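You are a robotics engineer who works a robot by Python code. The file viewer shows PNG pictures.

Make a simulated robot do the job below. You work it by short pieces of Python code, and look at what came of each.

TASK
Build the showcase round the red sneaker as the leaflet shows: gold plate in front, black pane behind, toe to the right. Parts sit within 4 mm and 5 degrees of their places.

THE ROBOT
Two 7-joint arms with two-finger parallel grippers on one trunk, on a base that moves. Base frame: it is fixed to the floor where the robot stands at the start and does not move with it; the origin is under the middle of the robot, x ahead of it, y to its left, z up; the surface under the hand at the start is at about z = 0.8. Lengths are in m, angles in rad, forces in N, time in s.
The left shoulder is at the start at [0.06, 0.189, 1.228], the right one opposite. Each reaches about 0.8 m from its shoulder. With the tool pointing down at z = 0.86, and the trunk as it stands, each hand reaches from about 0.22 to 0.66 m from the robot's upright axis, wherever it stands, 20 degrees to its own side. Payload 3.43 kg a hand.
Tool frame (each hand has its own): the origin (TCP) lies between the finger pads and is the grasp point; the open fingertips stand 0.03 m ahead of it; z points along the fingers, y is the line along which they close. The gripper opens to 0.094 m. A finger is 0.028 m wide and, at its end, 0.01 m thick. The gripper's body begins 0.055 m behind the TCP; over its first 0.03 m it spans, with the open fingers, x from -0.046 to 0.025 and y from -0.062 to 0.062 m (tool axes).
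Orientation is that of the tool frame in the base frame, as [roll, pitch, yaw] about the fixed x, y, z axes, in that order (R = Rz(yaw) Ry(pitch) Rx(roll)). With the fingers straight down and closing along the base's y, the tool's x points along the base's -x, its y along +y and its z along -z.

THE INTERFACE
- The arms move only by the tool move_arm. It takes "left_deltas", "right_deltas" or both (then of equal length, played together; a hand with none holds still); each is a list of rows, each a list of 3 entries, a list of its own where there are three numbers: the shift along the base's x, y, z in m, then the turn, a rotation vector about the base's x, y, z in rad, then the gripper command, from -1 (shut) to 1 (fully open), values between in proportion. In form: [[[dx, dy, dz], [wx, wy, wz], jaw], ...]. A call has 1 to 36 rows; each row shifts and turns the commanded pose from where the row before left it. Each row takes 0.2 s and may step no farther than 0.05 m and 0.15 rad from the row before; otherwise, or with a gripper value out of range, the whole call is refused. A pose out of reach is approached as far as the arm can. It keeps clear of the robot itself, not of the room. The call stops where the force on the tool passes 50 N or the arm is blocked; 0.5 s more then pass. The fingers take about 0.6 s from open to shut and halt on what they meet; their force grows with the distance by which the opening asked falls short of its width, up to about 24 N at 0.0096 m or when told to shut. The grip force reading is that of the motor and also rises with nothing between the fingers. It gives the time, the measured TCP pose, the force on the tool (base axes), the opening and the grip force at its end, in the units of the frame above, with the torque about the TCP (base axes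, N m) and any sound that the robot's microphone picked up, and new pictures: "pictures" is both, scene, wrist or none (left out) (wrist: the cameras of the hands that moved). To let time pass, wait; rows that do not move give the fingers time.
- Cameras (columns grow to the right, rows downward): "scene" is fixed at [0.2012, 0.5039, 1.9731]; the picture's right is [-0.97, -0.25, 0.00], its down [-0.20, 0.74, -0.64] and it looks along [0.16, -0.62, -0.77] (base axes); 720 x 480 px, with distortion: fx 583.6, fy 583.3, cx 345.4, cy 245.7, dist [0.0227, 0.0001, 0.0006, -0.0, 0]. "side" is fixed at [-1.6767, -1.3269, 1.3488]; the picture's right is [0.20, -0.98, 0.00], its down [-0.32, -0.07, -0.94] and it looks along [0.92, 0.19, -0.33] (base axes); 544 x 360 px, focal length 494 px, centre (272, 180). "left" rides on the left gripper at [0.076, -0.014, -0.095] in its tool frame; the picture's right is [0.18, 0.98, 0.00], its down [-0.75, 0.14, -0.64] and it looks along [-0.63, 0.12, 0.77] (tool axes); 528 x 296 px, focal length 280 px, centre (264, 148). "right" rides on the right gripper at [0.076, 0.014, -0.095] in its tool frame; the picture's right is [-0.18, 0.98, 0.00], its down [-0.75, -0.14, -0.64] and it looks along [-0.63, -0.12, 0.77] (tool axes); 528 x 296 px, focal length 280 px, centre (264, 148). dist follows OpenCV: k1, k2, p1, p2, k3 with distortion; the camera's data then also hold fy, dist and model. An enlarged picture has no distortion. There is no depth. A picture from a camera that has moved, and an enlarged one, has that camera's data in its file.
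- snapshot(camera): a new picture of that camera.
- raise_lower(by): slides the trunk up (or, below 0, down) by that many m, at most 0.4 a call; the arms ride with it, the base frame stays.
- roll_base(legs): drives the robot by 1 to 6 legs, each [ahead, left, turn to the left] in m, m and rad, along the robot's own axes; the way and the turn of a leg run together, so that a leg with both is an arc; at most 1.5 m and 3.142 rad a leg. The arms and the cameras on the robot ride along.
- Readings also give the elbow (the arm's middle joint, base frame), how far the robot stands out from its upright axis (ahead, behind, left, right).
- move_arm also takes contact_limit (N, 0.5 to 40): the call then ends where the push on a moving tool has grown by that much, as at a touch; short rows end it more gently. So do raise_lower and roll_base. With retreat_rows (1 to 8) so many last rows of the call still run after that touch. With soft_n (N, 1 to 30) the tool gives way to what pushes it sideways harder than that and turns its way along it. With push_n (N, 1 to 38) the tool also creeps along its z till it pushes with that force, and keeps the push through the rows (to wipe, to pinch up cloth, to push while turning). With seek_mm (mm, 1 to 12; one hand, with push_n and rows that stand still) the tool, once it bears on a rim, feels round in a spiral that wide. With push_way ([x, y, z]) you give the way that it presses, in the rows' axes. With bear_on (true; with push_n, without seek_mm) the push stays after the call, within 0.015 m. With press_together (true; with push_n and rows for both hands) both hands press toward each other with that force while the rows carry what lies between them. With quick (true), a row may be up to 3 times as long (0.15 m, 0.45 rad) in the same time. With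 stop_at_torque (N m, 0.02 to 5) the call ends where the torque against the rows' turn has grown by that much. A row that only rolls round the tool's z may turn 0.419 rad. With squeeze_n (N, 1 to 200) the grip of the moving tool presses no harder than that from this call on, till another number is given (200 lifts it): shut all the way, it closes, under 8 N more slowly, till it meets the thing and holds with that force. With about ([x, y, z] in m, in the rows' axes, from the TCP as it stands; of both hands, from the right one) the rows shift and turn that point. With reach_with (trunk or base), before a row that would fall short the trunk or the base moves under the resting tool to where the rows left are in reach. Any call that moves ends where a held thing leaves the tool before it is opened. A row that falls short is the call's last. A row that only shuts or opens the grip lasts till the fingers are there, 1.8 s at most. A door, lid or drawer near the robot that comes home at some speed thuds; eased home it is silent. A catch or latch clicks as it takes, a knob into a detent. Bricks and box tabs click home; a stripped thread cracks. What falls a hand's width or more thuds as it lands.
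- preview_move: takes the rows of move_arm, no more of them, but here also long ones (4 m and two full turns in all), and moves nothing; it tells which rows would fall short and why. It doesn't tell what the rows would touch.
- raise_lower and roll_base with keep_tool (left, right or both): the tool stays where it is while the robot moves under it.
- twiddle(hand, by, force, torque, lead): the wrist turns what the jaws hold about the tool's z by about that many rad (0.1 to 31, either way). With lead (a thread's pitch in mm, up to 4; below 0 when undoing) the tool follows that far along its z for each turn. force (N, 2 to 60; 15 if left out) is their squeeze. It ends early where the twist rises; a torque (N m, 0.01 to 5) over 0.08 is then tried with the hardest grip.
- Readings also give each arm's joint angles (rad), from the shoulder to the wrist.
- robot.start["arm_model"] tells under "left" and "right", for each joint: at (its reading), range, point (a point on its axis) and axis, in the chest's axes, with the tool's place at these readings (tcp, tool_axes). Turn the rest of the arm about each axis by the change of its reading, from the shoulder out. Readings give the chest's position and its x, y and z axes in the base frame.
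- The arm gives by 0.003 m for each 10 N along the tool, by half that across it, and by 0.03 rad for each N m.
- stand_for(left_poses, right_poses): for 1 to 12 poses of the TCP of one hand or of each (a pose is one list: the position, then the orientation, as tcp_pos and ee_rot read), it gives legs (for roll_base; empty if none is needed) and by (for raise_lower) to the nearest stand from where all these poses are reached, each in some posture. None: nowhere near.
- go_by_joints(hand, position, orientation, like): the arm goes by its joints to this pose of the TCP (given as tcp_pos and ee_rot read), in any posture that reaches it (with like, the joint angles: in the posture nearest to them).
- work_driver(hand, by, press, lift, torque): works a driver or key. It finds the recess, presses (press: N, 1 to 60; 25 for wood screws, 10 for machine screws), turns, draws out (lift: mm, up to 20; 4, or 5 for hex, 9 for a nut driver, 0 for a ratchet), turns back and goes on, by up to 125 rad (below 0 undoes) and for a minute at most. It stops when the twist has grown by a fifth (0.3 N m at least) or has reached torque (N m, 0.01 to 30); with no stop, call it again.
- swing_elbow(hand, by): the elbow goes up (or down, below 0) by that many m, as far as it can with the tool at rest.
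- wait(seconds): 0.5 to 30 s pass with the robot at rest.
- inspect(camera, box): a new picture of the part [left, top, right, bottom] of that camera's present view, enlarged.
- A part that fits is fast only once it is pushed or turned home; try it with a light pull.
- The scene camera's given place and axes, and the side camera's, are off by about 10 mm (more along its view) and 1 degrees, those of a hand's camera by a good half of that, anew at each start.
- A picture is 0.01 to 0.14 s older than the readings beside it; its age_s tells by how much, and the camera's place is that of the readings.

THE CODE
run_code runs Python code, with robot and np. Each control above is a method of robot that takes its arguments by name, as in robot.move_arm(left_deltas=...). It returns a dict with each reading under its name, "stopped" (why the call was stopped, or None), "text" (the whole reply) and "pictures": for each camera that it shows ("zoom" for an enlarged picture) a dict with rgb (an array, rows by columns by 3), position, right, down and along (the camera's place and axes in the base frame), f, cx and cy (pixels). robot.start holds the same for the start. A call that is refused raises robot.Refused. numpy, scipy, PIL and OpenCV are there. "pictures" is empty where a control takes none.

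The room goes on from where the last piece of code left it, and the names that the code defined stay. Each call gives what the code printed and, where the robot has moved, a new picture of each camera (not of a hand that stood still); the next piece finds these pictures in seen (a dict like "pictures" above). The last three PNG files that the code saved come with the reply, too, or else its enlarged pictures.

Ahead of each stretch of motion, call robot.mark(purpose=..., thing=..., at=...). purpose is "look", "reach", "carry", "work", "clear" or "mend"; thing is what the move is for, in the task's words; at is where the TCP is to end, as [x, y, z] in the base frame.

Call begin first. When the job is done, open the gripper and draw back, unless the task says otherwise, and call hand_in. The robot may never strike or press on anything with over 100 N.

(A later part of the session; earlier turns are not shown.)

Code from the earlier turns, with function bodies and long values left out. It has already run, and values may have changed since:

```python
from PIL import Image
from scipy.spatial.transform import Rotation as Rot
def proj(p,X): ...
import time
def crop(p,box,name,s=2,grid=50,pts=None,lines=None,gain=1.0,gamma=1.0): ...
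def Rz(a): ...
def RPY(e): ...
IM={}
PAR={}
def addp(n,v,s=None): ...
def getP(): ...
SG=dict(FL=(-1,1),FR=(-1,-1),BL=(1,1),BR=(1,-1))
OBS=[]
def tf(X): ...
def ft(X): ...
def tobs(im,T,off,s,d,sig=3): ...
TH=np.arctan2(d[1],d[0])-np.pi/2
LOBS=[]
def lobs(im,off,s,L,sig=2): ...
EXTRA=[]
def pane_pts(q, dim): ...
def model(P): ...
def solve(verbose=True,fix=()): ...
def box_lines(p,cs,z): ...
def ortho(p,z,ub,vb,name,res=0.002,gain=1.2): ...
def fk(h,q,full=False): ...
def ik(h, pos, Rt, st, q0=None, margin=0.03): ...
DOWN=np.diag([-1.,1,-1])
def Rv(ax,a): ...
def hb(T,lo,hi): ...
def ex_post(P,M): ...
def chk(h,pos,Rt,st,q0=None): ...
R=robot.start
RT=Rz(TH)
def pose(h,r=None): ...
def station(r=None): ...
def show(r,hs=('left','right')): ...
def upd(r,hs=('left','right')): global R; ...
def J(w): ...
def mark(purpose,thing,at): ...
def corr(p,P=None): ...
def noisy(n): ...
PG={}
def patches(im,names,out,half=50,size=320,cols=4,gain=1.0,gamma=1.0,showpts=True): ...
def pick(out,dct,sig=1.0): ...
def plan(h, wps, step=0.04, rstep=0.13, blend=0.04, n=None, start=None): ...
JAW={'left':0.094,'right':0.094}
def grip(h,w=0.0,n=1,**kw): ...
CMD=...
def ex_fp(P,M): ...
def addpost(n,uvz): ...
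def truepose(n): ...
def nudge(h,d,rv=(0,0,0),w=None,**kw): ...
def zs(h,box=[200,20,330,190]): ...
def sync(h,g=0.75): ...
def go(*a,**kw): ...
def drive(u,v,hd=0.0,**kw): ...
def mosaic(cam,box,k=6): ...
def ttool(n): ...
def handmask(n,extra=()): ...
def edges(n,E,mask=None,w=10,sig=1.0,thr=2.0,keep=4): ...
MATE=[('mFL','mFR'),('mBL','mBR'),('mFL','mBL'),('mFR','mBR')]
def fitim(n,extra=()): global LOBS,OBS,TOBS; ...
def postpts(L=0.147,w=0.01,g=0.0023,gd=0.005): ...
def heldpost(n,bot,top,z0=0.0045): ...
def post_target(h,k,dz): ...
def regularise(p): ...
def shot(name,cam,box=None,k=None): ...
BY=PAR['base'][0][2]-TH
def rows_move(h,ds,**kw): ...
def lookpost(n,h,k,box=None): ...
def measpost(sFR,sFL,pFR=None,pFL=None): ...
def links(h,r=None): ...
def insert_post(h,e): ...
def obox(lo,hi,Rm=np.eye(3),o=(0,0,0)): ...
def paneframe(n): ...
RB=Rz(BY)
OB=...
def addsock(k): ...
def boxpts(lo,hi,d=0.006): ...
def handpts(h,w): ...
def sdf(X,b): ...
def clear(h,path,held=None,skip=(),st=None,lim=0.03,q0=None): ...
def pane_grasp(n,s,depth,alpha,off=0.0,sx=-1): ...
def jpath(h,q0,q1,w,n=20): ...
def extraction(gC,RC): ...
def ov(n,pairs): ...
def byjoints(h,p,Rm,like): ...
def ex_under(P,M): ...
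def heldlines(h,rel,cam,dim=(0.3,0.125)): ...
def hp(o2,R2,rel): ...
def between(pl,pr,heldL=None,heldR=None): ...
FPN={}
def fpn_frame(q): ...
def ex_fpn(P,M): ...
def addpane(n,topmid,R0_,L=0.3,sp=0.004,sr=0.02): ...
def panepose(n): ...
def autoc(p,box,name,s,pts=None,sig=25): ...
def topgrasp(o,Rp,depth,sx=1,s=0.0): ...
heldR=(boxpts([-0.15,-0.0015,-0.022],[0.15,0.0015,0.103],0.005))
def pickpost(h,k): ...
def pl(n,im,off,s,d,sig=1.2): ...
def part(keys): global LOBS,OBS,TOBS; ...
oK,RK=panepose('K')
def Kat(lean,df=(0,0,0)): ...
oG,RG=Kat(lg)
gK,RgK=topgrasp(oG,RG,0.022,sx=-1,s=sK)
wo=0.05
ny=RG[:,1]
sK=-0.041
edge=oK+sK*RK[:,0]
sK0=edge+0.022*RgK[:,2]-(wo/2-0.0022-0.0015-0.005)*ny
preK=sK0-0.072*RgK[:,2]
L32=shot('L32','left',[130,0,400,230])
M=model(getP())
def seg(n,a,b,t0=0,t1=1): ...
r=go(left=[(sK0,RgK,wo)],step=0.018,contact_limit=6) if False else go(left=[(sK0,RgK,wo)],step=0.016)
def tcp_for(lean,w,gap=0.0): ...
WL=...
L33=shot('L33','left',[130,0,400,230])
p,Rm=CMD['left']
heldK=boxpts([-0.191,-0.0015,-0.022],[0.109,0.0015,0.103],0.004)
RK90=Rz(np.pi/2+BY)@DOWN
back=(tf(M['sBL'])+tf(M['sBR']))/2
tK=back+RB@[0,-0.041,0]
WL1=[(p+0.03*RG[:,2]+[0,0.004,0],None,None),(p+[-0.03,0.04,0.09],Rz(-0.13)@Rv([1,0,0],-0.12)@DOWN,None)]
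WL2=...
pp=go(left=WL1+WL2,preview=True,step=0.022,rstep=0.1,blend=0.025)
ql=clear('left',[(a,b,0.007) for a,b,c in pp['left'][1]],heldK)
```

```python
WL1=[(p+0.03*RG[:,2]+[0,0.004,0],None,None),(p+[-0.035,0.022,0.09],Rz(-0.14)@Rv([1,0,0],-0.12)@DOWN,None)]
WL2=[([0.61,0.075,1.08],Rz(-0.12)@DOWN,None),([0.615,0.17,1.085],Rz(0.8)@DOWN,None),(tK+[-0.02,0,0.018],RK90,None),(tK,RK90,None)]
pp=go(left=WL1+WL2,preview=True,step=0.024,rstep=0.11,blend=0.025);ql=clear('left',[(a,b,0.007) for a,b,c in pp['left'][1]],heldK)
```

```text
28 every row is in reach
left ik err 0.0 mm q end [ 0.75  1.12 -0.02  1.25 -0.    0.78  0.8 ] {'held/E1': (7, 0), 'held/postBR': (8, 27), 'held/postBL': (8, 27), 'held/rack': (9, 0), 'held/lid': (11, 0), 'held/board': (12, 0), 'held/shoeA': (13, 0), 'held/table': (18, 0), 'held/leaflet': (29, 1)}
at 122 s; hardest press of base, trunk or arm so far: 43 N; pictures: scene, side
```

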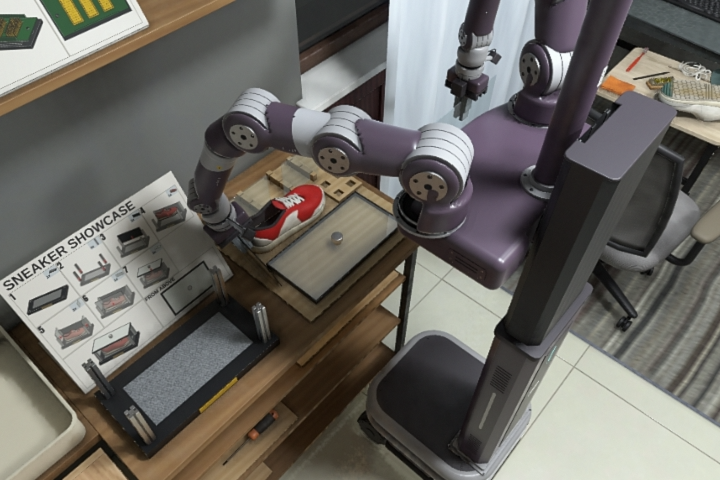

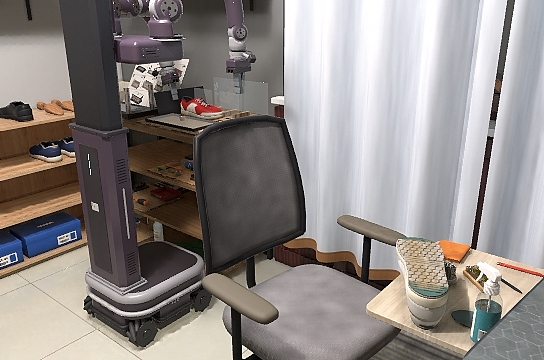

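```python
S34=shot('S34','scene',[70,250,290,460])
mark('carry','black pane',tK-[0,0,0.135])
go(left=WL1+WL2,step=0.024,rstep=0.11,blend=0.025)
for k in SG:
    c=tf(M['s'+k]);addpost('t'+k,[c[0],c[1],0.952]);PAR['fp_t'+k][2][:]=[0.003,0.003,0.015,0.0007];PAR['fp_t'+k][0][2]=PAR['fp_t'+k][1][2]=TH+BY
patches('S34',['tBL','tBR','tFL','tFR'],'c1.png',half=60,size=540,cols=2,gain=1.3,gamma=0.8)
```

```text
t 128.8 stopped None st [ 0.2645 -0.2687  0.0053  1.3251]
  left [0.6942 0.2772 1.0625] rot [-0.0052 -0.0036  1.5572] F [ 0.9 -1.1 -0.8] T [-0.05  0.04  0.02] w 0.007 g 24.0
   ["left joints allow a turn about the tool's z of: [3.665, -2.094]", 'hardest press of base, trunk or arm so far: 43 N', 'stops so far: 1']
   err left [-1.2  1.4 -0.5] [-0.0011 -0.0056 -0.0039]
at 129 s; hardest press of base, trunk or arm so far: 43 N; pictures: scene, left, side, c1.png
```

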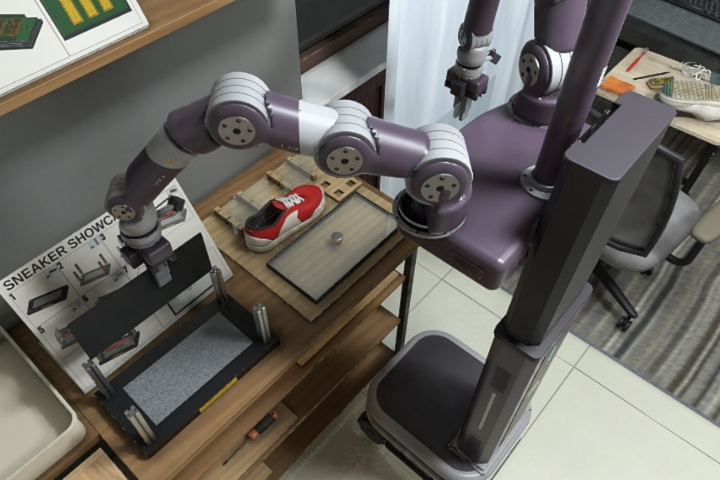

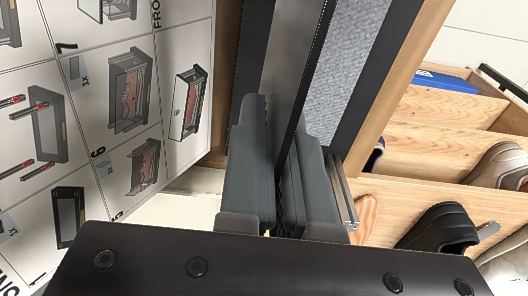

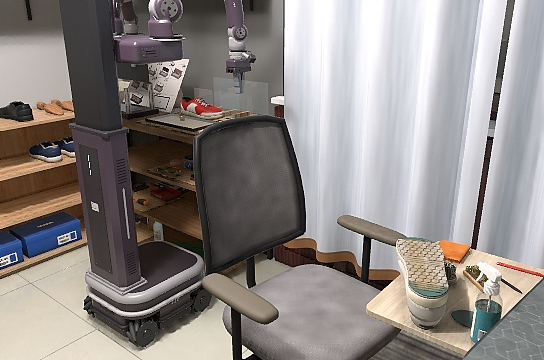

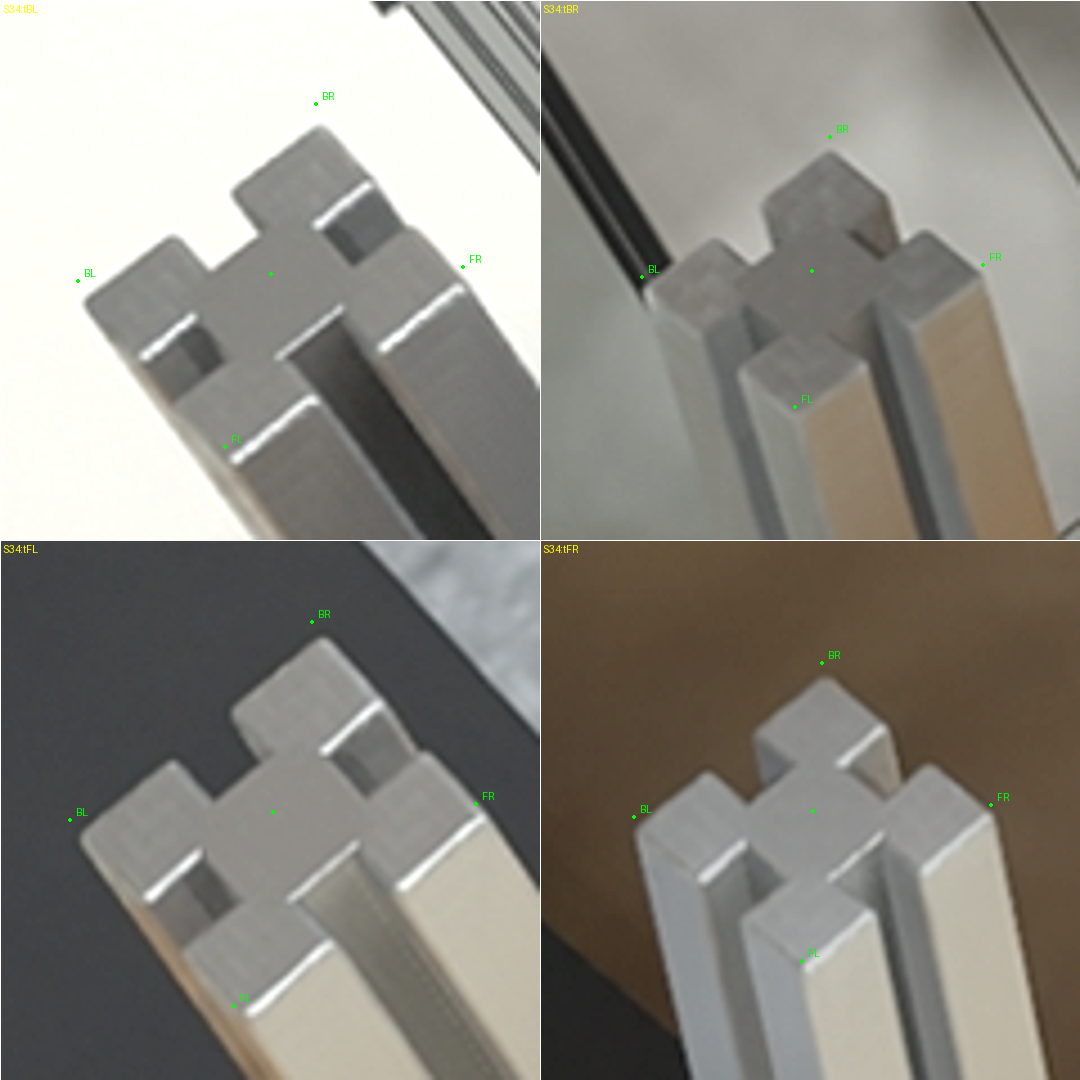

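```python
pick('c1.png',dict(tBLBR=(321,122),tBLFR=(469,287),tBLFL=(230,466),tBLBL=(81,301),tBRBR=(830,148),tBRFR=(985,276),tBRFL=(797,419),tBRBL=(642,289),tFLBR=(323,634),tFLFR=(487,818),tFLFL=(246,1019),tFLBL=(79,836),tFRBR=(826,674),tFRFR=(994,815),tFRFL=(805,974),tFRBL=(635,830)),0.8)
L35=shot('L35','left',[130,0,420,230]);S35=shot('S35','scene',[55,215,235,380]);D35=shot('D35','side',[95,55,185,120])
tp,tR=truepose('L35')
addpane('J',tp+tR@[-0.041,0,-0.022],np.stack([tR[:,0],-tR[:,1],-tR[:,2]],1),sp=0.003,sr=0.02)
edges('L35',MATE,handmask('L35',[((-0.19,-0.002,-0.022),(0.05,0.002,0.103))]),w=10)
patches('S35',['JB0','JB1','JT0','JT1'],'c1.png',half=60,size=540,cols=2,gain=1.4,gamma=0.7)
patches('D35',['JB0','JB1','JT1','tBL','tBR','tFL','tFR','mFR'],'c2.png',half=25,size=300,cols=4,gain=1.3,gamma=0.8)
crop(L35,[380,0,860,760],'c3.png',s=1.5,grid=50,gain=2.2,gamma=0.7,pts=[q for a,b in(('JT0p','JT1p'),('JT0m','JT1m'),('JB0p','JB1p')) for t in(0.55,0.6,0.7,0.78) for q in seg('L35',a,b,t,t)[:1]])
```

```text
L35 [('mFL-mFR', 60, -2.3)]
at 129 s; hardest press of base, trunk or arm so far: 43 N; pictures: c1.png, c2.png, c3.png
```

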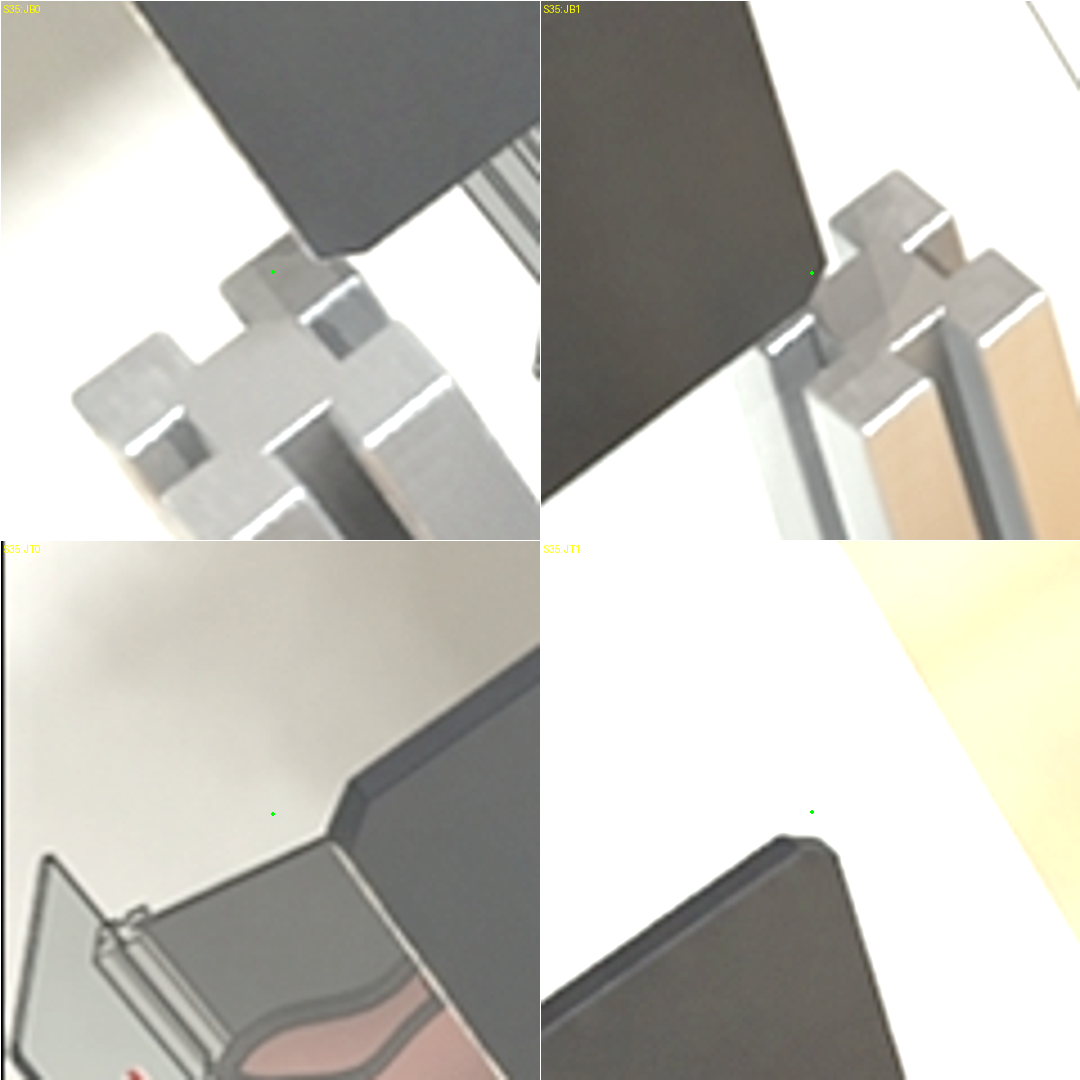

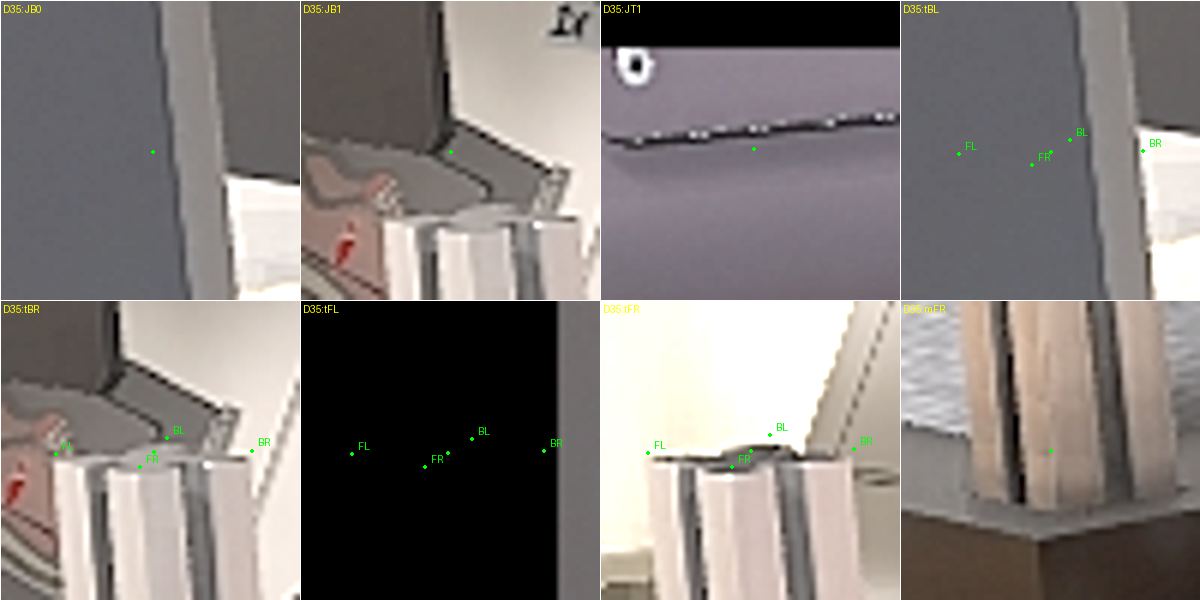

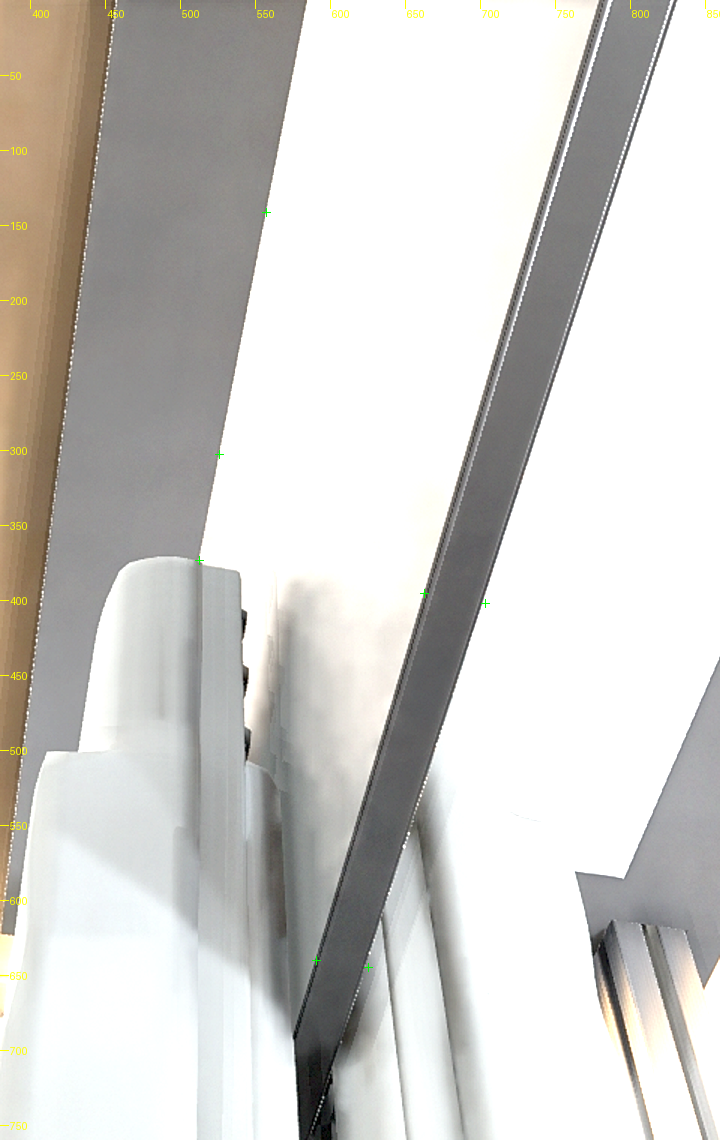

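```python
def plp(out,n,d,sig=0.8):
    im,offs,s,size,cols=PG[out]
    for k,ps in d.items():
        a,b=k.split('-')
        for x,y in ps:
            l,t=offs[int(y//size)*cols+int(x//size)];LOBS.append((im,n+a,n+b,l+(x%size)/s,t+(y%size)/s,sig))
addp('plen',[0.299,0.133,0.1245],[0.002,0.003,0.001])
def ex_fpn2(P,M):
    for n,(L,R0_) in FPN.items():
        o,Rm=fpn_frame(P['fpn_'+n]);Rm=RT@Rm@R0_;o=RT@o;L=P['plen'][0 if L>0.2 else 1]
        for a,z in(('T',0),('B',-P['plen'][2])):
            for b,s in(('0',-L/2),('1',L/2)):
                for c,y in(('',0),('p',0.0015),('m',-0.0015)): M[n+a+b+c]=o+Rm@np.array([s,y,z])
EXTRA[EXTRA.index(ex_fpn)]=ex_fpn2
plp('c1.png','J',{'T0p-B0p':[(128,2),(303,245),(329,845),(497,1078)],'B0m-B1m':[(375,247),(538,123),(802,308),(542,503)],'T1m-B1m':[(749,2),(825,255),(839,860),(905,1078)],'T0p-T1p':[(352,777),(538,645),(542,999),(777,836)]})
plp('c2.png','J',{'B0m-B1m':[(305,135),(430,152)],'T1p-B1p':[(447,5),(451,115)]},0.6)
pick('c2.png',dict(tBRFL=(54,460),tBRBR=(250,458),tFRFL=(652,458),tFRBR=(852,457)),0.6)
pl('J','L35',(380,0),1.5,{'B0p-B1p':[(306,2),(201,555)],'T0p-T1p':[(598,2),(295,1033)],'T0m-T1m':[(677,2),(314,1135)]},1.5)
# the posts stand flat, so their tops lie over their sockets and at one height
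for k in SG: PAR['fp_t'+k][2][:]=[0.0005,0.0005,0.015,0.0015]
t0=time.time();solve(['fpn_J','fp_t','plen','n_L35','ct_s','cr_s','base','zt']);print(time.time()-t0)
M=model(getP());BY=PAR['base'][0][2]-TH;RB=Rz(BY)
def report(n,a,b):
    M=model(getP());A,B=tf(M['t'+a]),tf(M['t'+b]);e1=(B-A);e1[2]=0;e1/=np.linalg.norm(e1);F=np.stack([e1,np.cross([0,0,1],e1),[0,0,1]],1);c=(A+B)/2
    o,Rm=panepose(n);d0=F.T@(tf(M[n+'B0'])-c);d1=F.T@(tf(M[n+'B1'])-c);rv=Rot.from_matrix(F@Rm.T).as_rotvec()
    print('span',np.linalg.norm(B-A),'ends (along, across, up) mm',(d0*1000).round(1),(d1*1000).round(1),'turn needed',rv)
    return c,F,o,Rm
cJ,FJ,oJ,RJ=report('J','BL','BR')
```

```text
ct_scene [-0.0021 -0.0007  0.0033] +- [0.0015 0.0014 0.0007]
cr_scene [-0.0009 -0.0103 -0.0025] +- [0.001  0.0011 0.0006]
ct_side [0.0021 0.0116 0.0042] +- [0.0021 0.0028 0.0031]
cr_side [-0.004  -0.0092 -0.    ] +- [0.0013 0.0009 0.0011]
zt [0.8004] +- [0.0006]
base [ 0.6999  0.0003 -0.4811] +- [0.0002 0.0002 0.0005]
fp_tFL [ 0.7095  0.17   -0.4773  0.9462] +- [0.0008 0.0005 0.0079 0.0017]
fp_tFR [ 0.5642 -0.1037 -0.4804  0.9513] +- [0.0003 0.0003 0.0089 0.0005]
fp_tBL [ 0.8356  0.105  -0.4794  0.9504] +- [0.0004 0.0004 0.0082 0.0009]
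fp_tBR [ 0.6919 -0.1702 -0.4766  0.9515] +- [0.0003 0.0003 0.0093 0.0005]
n_L35 [-0.0005  0.0003  0.      0.0001  0.0002 -0.0002] +- [0.0004 0.0005 0.0005 0.001  0.0009 0.0009]
fpn_J [ 0.6941  0.3169  1.0836 -0.0061 -0.0008  0.0006] +- [0.0003 0.0003 0.0006 0.0016 0.0018 0.0013]
plen [0.2981 0.133  0.1242] +- [0.0003 0.003  0.0003]
rms 48.35205026563331 [('MS', 'lFL', [-2.8, 5.9]), ('MS', 'tFR', [-1066.0, 486.2]), ('MR_t', 'tip', [-1.7, -11.5]), ('MD', 'tFL', [94.6, -172.7]), ('L18', 'cBF-cBB', [-4.8]), ('ML', 'tFL', [-339.8, 462.5]), ('L4', 'pFRFR', [-6.4, -3.1])]
47.909568548202515
span 0.31040253197427325 ends (along, across, up) mm [-147.7   -0.2    7.4] [150.4  -1.    9.6] turn needed [0.0077 0.0063 0.0026]
at 129 s; hardest press of base, trunk or arm so far: 43 N; pictures: none, as the robot has not moved
```

```python
OBS[:]=[o for o in OBS if o[1] not in('tFR','tFL') and not(o[0]=='MS' and o[1]=='lFL')];PAR.pop('T_tFR');PAR.pop('T_tFL')
for k in SG: c=M['s'+k];PAR['fp_t'+k][1][:2]=c[:2]
solve(['fpn_J','fp_t','plen','n_L35','ct_s','cr_s','base','zt']);M=model(getP())
cJ,FJ,oJ,RJ=report('J','BL','BR');tp,tR=truepose('L35');print('pane in tool',tR.T@(oJ-tp),Rot.from_matrix(tR.T@RJ@np.diag([1,-1,-1])).as_rotvec())
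for k in SG: print(k,(tf(M['t'+k])-tf(M['s'+k])))
```

```text
ct_scene [-0.0031 -0.003   0.0035] +- [0.0015 0.0014 0.0007]
cr_scene [-0.0026 -0.0097 -0.003 ] +- [0.001  0.0011 0.0006]
ct_side [0.002  0.0115 0.0035] +- [0.0021 0.0028 0.0031]
cr_side [-0.0042 -0.0091  0.0002] +- [0.0013 0.0009 0.0011]
zt [0.8001] +- [0.0006]
base [ 0.7001  0.0002 -0.4811] +- [0.0002 0.0002 0.0005]
fp_tFL [ 0.7076  0.1712 -0.4774  0.951 ] +- [0.0004 0.0003 0.0079 0.0009]
fp_tFR [ 0.5644 -0.1037 -0.4802  0.9514] +- [0.0003 0.0003 0.0089 0.0005]
fp_tBL [ 0.8355  0.105  -0.4796  0.9509] +- [0.0004 0.0003 0.0082 0.0008]
fp_tBR [ 0.6921 -0.1702 -0.4767  0.9514] +- [0.0003 0.0003 0.0092 0.0005]
n_L35 [-0.0004  0.0002  0.0001  0.0001  0.0002 -0.0002] +- [0.0004 0.0005 0.0005 0.001  0.0009 0.0009]
fpn_J [ 0.6944  0.3168  1.0838 -0.0054 -0.      0.0004] +- [0.0003 0.0003 0.0006 0.0016 0.0018 0.0013]
plen [0.298  0.133  0.1244] +- [0.0003 0.003  0.0003]
rms 1.002316467934526 [('MR_t', 'tip', [-1.8, -11.5]), ('L18', 'cBF-cBB', [-4.9]), ('L4', 'pFRFR', [-6.4, -3.2])]
span 0.3103605616172965 ends (along, across, up) mm [-147.6    0.1    7.2] [150.4  -1.    9.3] turn needed [0.0071 0.0055 0.0035]
pane in tool [-0.0403  0.0002 -0.0209] [ 0.0003  0.0054 -0.0007]
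FL [-0.0004 -0.      0.1259]
FR [-0.0002  0.0001  0.1263]
BL [-0.0004  0.0005  0.1258]
BR [-0.0002  0.0002  0.1263]
at 129 s; hardest press of base, trunk or arm so far: 43 N; pictures: none, as the robot has not moved
```

```python
def relpane(n,img):
    tp,tR=truepose(img);o,Rm=panepose(n);return tR.T@(o-tp),tR.T@Rm
def tool_for(rel,c,F,dz):
    # hand pose that puts the pane square between the posts, its lower edge dz over their tops
    Rt=F@rel[1].T;return c+[0,0,dz+PAR['plen'][0][2]]-Rt@rel[0],Rt
relJ=relpane('J','L35');CMD['left']=truepose('L35')
tg,Rg=tool_for(relJ,cJ,FJ,0.002)
mark('work','black pane',tg-[0,0,0.128])
go(left=[(tg,Rg,None)],step=0.004)
def relook(n,img,h,rel,sbox,ends=('B0','B1')):
    tp,tR=pose(h);addpane(n,tp+tR@rel[0],tR@rel[1],L=FPN[img][0],sp=0.0008,sr=0.0015)
    shot('S'+n,'scene',sbox);patches('S'+n,[n+e for e in ends],'c1.png',half=50,size=600,cols=2,gain=1.3,gamma=0.75)
relook('J2','J','left',relJ,[55,215,235,380])
```

```text
t 129.8 stopped None st [ 0.2643 -0.2687  0.0053  1.3252]
  left [0.6965 0.2767 1.0568] rot [ 0.0044 -0.0035  1.5592] F [ 0.1  0.3 -1.7] T [-0.06 -0.04 -0.03] w 0.007 g 24.5
   ["left joints allow a turn about the tool's z of: [3.84, -2.094]", 'hardest press of base, trunk or arm so far: 43 N', 'stops so far: 1']
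   err left [ 1.2 -0.4  0.4] [-0.0004  0.0003 -0.0011]
at 130 s; hardest press of base, trunk or arm so far: 43 N; pictures: scene, left, side, c1.png
```

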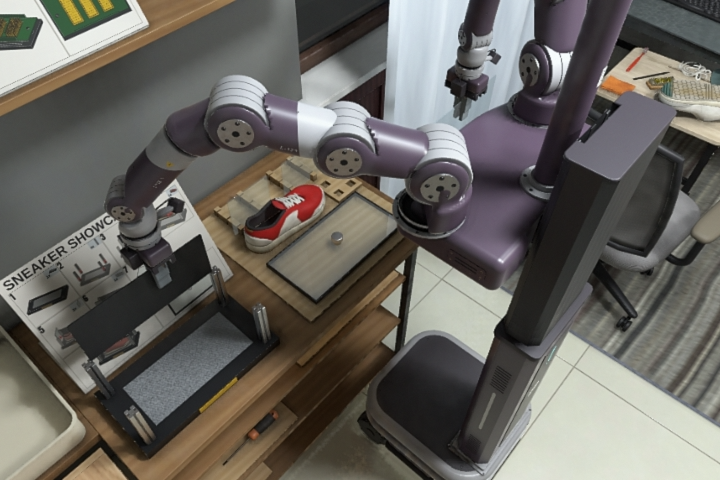

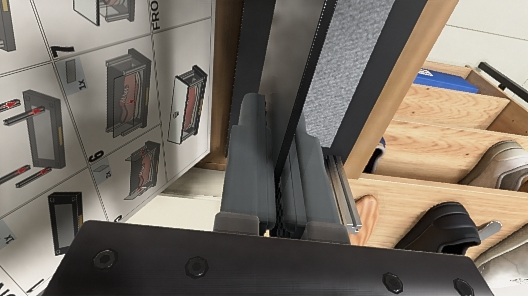

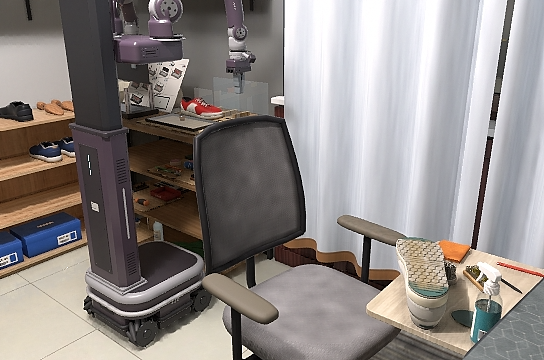

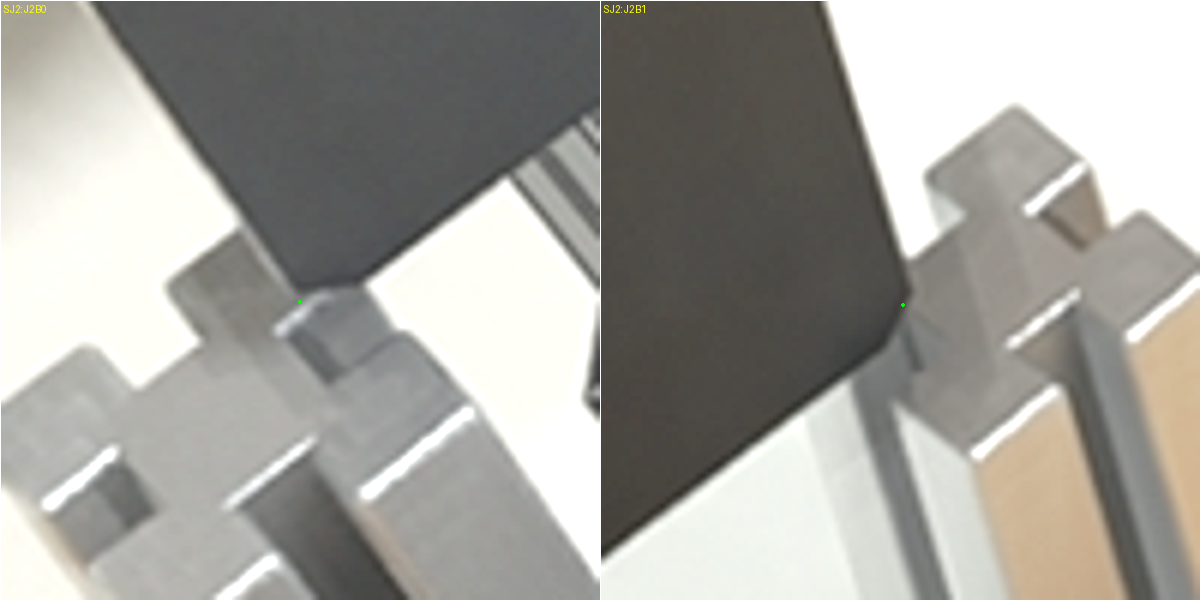

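```python
plp('c1.png','J2',{'T0p-B0p':[(90,2),(240,218)],'B0m-B1m':[(365,284),(598,105),(888,345),(602,558)],'T1m-B1m':[(826,2),(911,290)]})
L36=shot('L36','left',[130,0,420,230]);edges('L36',MATE,handmask('L36',[((-0.19,-0.002,-0.022),(0.05,0.002,0.103))]),w=10)
LOBS+=[('L36',o[1].replace('J','J2'),o[2].replace('J','J2'))+o[3:] for o in LOBS if o[0]=='L35' and o[1][0]=='J']
part(['fpn_J2','n_L36']);c2,F2,o2,R2_=report('J2','BL','BR')
```

```text
L36 [('mFL-mFR', 59, 2.6)]
fpn_J2 [0.6965 0.3168 1.0783 0.0005 0.0001 0.0001] +- [0.0002 0.0002 0.0003 0.0012 0.0012 0.0009]
n_L36 [ 0.0006 -0.0003 -0.0001 -0.0003 -0.0002 -0.0004] +- [0.0004 0.0005 0.0004 0.001  0.0009 0.0009]
rms 0.30765085437300116 []
span 0.3103605616172965 ends (along, across, up) mm [-148.6    1.     2.7] [149.4   0.7   2.7] turn needed [-0.     -0.0003  0.0009]
at 130 s; hardest press of base, trunk or arm so far: 43 N; pictures: 792_zoom.png, 793_zoom.png, 794_zoom.png
```

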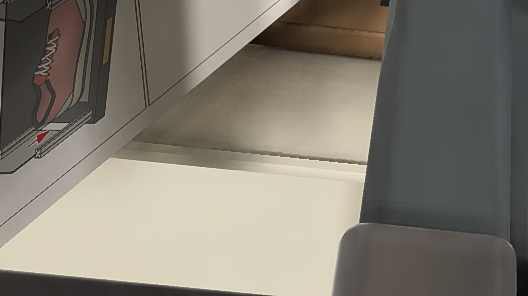

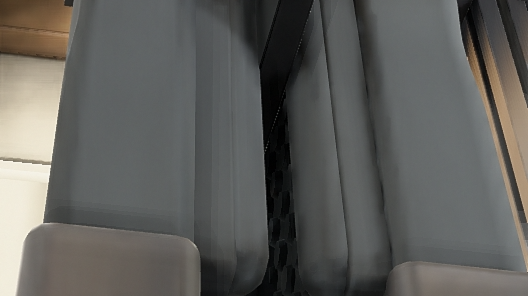

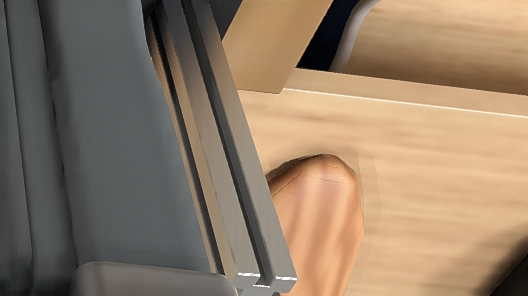

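```python
def insert_pane(h,d,top=0.0027,lim=4):
    z0=pose(h)[0][2];tot=top+0.126+0.003
    rows_move(h,[[d[0],d[1],0]+list(d[2:]),[0,0,-0.002],[0,0,-0.003],[0,0,-0.004]]+[[0,0,-(tot-0.009)/12]]*12,contact_limit=lim)
    print('went down',z0-pose(h)[0][2],'of',top+0.126)
insert_pane('left',[-0.0008,0.0004])
```

```text
t 136.2 stopped stopped in row 16 (left hand): the force on the tool changed by as much as was asked; the commanded pose now lies on the row's line, as far along as the tool got st [ 0.2646 -0.2685  0.0053  1.3251]
  left [0.6963 0.2781 0.9292] rot [ 0.0044 -0.0035  1.5592] F [ 0.1 -0.3 -1.5] T [-0.05  0.01  0.01] w 0.007 g 23.7
   ["left joints allow a turn about the tool's z of: [3.84, -2.094]", 'hardest press of base, trunk or arm so far: 43 N', 'stops so far: 1', "stopped in row 16 (left hand): the force on the tool changed by as much as was asked; the commanded pose now lies on the row's line, as far along as the tool got"]
went down 0.12759999999999982 of 0.1287
at 136 s; hardest press of base, trunk or arm so far: 43 N; pictures: scene, left, side
```

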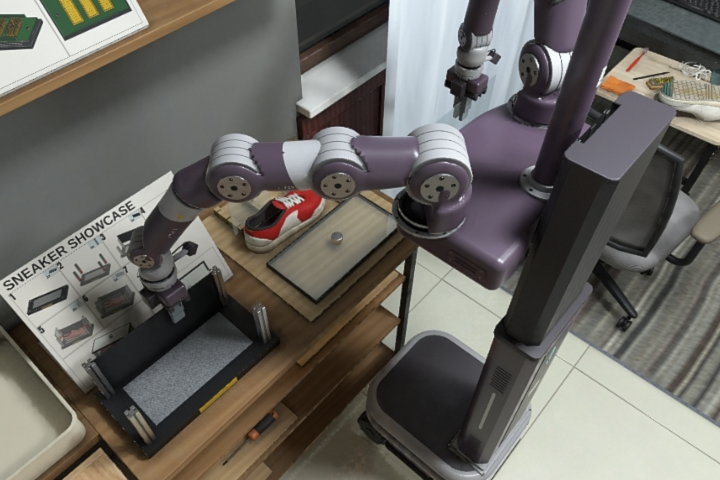

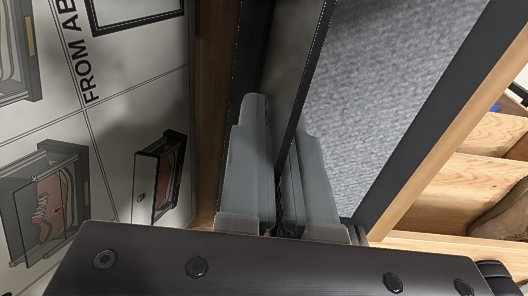

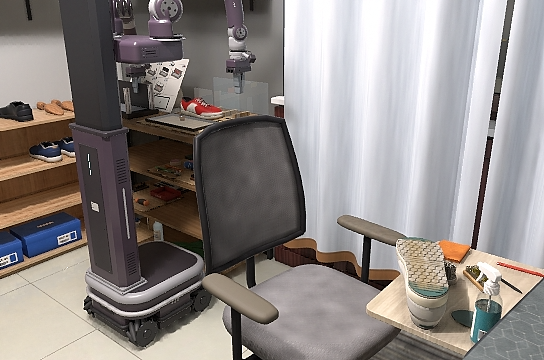

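```python
import inspect as _i
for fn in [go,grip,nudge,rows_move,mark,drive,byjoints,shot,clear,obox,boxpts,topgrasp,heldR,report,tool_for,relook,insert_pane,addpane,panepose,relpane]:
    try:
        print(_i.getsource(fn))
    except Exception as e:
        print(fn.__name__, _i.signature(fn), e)
print(pose('left'),pose('right'),station(),JAW)
print(OB.keys())
```

```text
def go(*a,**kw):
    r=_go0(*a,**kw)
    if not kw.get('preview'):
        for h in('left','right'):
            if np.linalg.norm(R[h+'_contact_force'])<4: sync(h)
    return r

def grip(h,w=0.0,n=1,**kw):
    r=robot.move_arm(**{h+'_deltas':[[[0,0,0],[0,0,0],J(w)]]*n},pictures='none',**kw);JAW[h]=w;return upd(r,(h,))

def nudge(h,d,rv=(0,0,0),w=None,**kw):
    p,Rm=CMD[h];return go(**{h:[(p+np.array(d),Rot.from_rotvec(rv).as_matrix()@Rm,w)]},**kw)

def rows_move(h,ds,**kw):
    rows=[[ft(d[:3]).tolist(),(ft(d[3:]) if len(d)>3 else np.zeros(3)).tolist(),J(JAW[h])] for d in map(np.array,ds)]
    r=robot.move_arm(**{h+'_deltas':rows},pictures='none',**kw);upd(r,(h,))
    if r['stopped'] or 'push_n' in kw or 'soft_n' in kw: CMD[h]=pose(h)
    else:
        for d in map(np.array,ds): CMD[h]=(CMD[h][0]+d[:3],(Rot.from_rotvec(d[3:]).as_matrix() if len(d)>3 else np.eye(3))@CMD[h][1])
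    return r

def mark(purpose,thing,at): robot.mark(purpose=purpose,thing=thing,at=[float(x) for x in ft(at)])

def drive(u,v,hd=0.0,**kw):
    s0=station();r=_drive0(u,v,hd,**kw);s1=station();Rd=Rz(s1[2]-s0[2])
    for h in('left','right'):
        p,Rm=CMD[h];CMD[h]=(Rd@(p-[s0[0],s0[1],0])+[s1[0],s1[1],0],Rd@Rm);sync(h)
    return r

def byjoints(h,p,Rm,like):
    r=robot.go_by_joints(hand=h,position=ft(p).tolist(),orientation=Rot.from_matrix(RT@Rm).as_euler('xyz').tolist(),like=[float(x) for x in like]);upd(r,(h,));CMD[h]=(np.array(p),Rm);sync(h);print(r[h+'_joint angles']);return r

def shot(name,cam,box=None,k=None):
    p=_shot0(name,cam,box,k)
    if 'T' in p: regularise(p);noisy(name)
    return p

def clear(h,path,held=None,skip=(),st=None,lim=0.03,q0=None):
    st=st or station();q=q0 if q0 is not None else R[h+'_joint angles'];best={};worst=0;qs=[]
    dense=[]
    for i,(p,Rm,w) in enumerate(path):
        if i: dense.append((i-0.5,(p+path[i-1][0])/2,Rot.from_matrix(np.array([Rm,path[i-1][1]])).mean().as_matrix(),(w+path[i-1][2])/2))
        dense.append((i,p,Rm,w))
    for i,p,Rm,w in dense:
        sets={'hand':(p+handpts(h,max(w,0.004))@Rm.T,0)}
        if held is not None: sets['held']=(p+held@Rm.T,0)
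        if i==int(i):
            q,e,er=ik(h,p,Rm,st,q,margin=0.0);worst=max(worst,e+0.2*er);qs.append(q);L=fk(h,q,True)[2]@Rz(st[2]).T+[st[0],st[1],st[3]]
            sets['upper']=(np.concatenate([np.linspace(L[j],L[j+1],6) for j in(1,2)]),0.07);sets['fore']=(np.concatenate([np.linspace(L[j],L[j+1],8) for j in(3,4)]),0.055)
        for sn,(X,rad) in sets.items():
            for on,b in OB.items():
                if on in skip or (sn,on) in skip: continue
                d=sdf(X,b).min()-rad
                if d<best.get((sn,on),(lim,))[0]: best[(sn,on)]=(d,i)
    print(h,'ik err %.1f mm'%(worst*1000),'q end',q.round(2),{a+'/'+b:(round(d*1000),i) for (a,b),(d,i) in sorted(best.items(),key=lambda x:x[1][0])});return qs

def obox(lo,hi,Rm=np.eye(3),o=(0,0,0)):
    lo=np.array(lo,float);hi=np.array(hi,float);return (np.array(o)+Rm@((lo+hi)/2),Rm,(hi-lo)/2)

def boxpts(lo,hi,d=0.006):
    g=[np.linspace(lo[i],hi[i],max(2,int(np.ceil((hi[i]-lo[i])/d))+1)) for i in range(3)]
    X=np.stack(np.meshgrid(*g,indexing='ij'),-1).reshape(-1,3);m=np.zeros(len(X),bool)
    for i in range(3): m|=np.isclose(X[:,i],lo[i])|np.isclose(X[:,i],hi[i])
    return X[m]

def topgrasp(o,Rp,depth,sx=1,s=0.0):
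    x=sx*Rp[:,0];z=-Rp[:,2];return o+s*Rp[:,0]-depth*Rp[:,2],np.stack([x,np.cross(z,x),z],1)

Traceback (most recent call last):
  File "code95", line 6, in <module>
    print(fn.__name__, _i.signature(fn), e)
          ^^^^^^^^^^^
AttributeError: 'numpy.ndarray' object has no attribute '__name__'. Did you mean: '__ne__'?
at 136 s; hardest press of base, trunk or arm so far: 43 N; pictures: none, as the robot has not moved
```

```python
print(pose('left'),pose('right'),station(),JAW)
print(list(OB.keys()))
```

```text
(array([0.6963, 0.2781, 0.9292]), array([[-0.0116, -0.9999, -0.0005],
       [-0.9999,  0.0116,  0.005 ],
       [-0.005 ,  0.0006, -1.    ]])) (array([ 0.5692, -0.578 ,  1.0311]), array([[-0.0036, -1.    ,  0.0036],
       [-1.    ,  0.0036, -0.001 ],
       [ 0.001 , -0.0036, -1.    ]])) (np.float64(0.2646190553619622), np.float64(-0.268499637875627), np.float64(0.005327219950526041), np.float64(1.3250999999999997)) {'left': 0.0, 'right': 0.0}
['table', 'board', 'base', 'leaflet', 'lid', 'knob', 'shoeA', 'shoeB', 'E1', 'E2', 'rack', 'holder', 'shelfL', 'shelfB', 'wallB', 'wallL', 'tub', 'shoes', 'curtain', 'sill', 'chair', 'postBL', 'postFL', 'postBR', 'postFR']
at 136 s; hardest press of base, trunk or arm so far: 43 N; pictures: none, as the robot has not moved
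```

```python
s=robot.snapshot(camera='scene')['pictures']['scene'];Image.fromarray(np.asarray(s['rgb']).astype(np.uint8)).resize((1440,960)).save('a.png')
r=robot.snapshot(camera='right')['pictures']['right'];Image.fromarray(np.asarray(r['rgb']).astype(np.uint8)).resize((1056,592)).save('b.png')
r=robot.snapshot(camera='side')['pictures']['side'];Image.fromarray(np.asarray(r['rgb']).astype(np.uint8)).resize((1088,720)).save('c.png')
```

```text
at 136 s; hardest press of base, trunk or arm so far: 43 N; pictures: a.png, b.png, c.png
```

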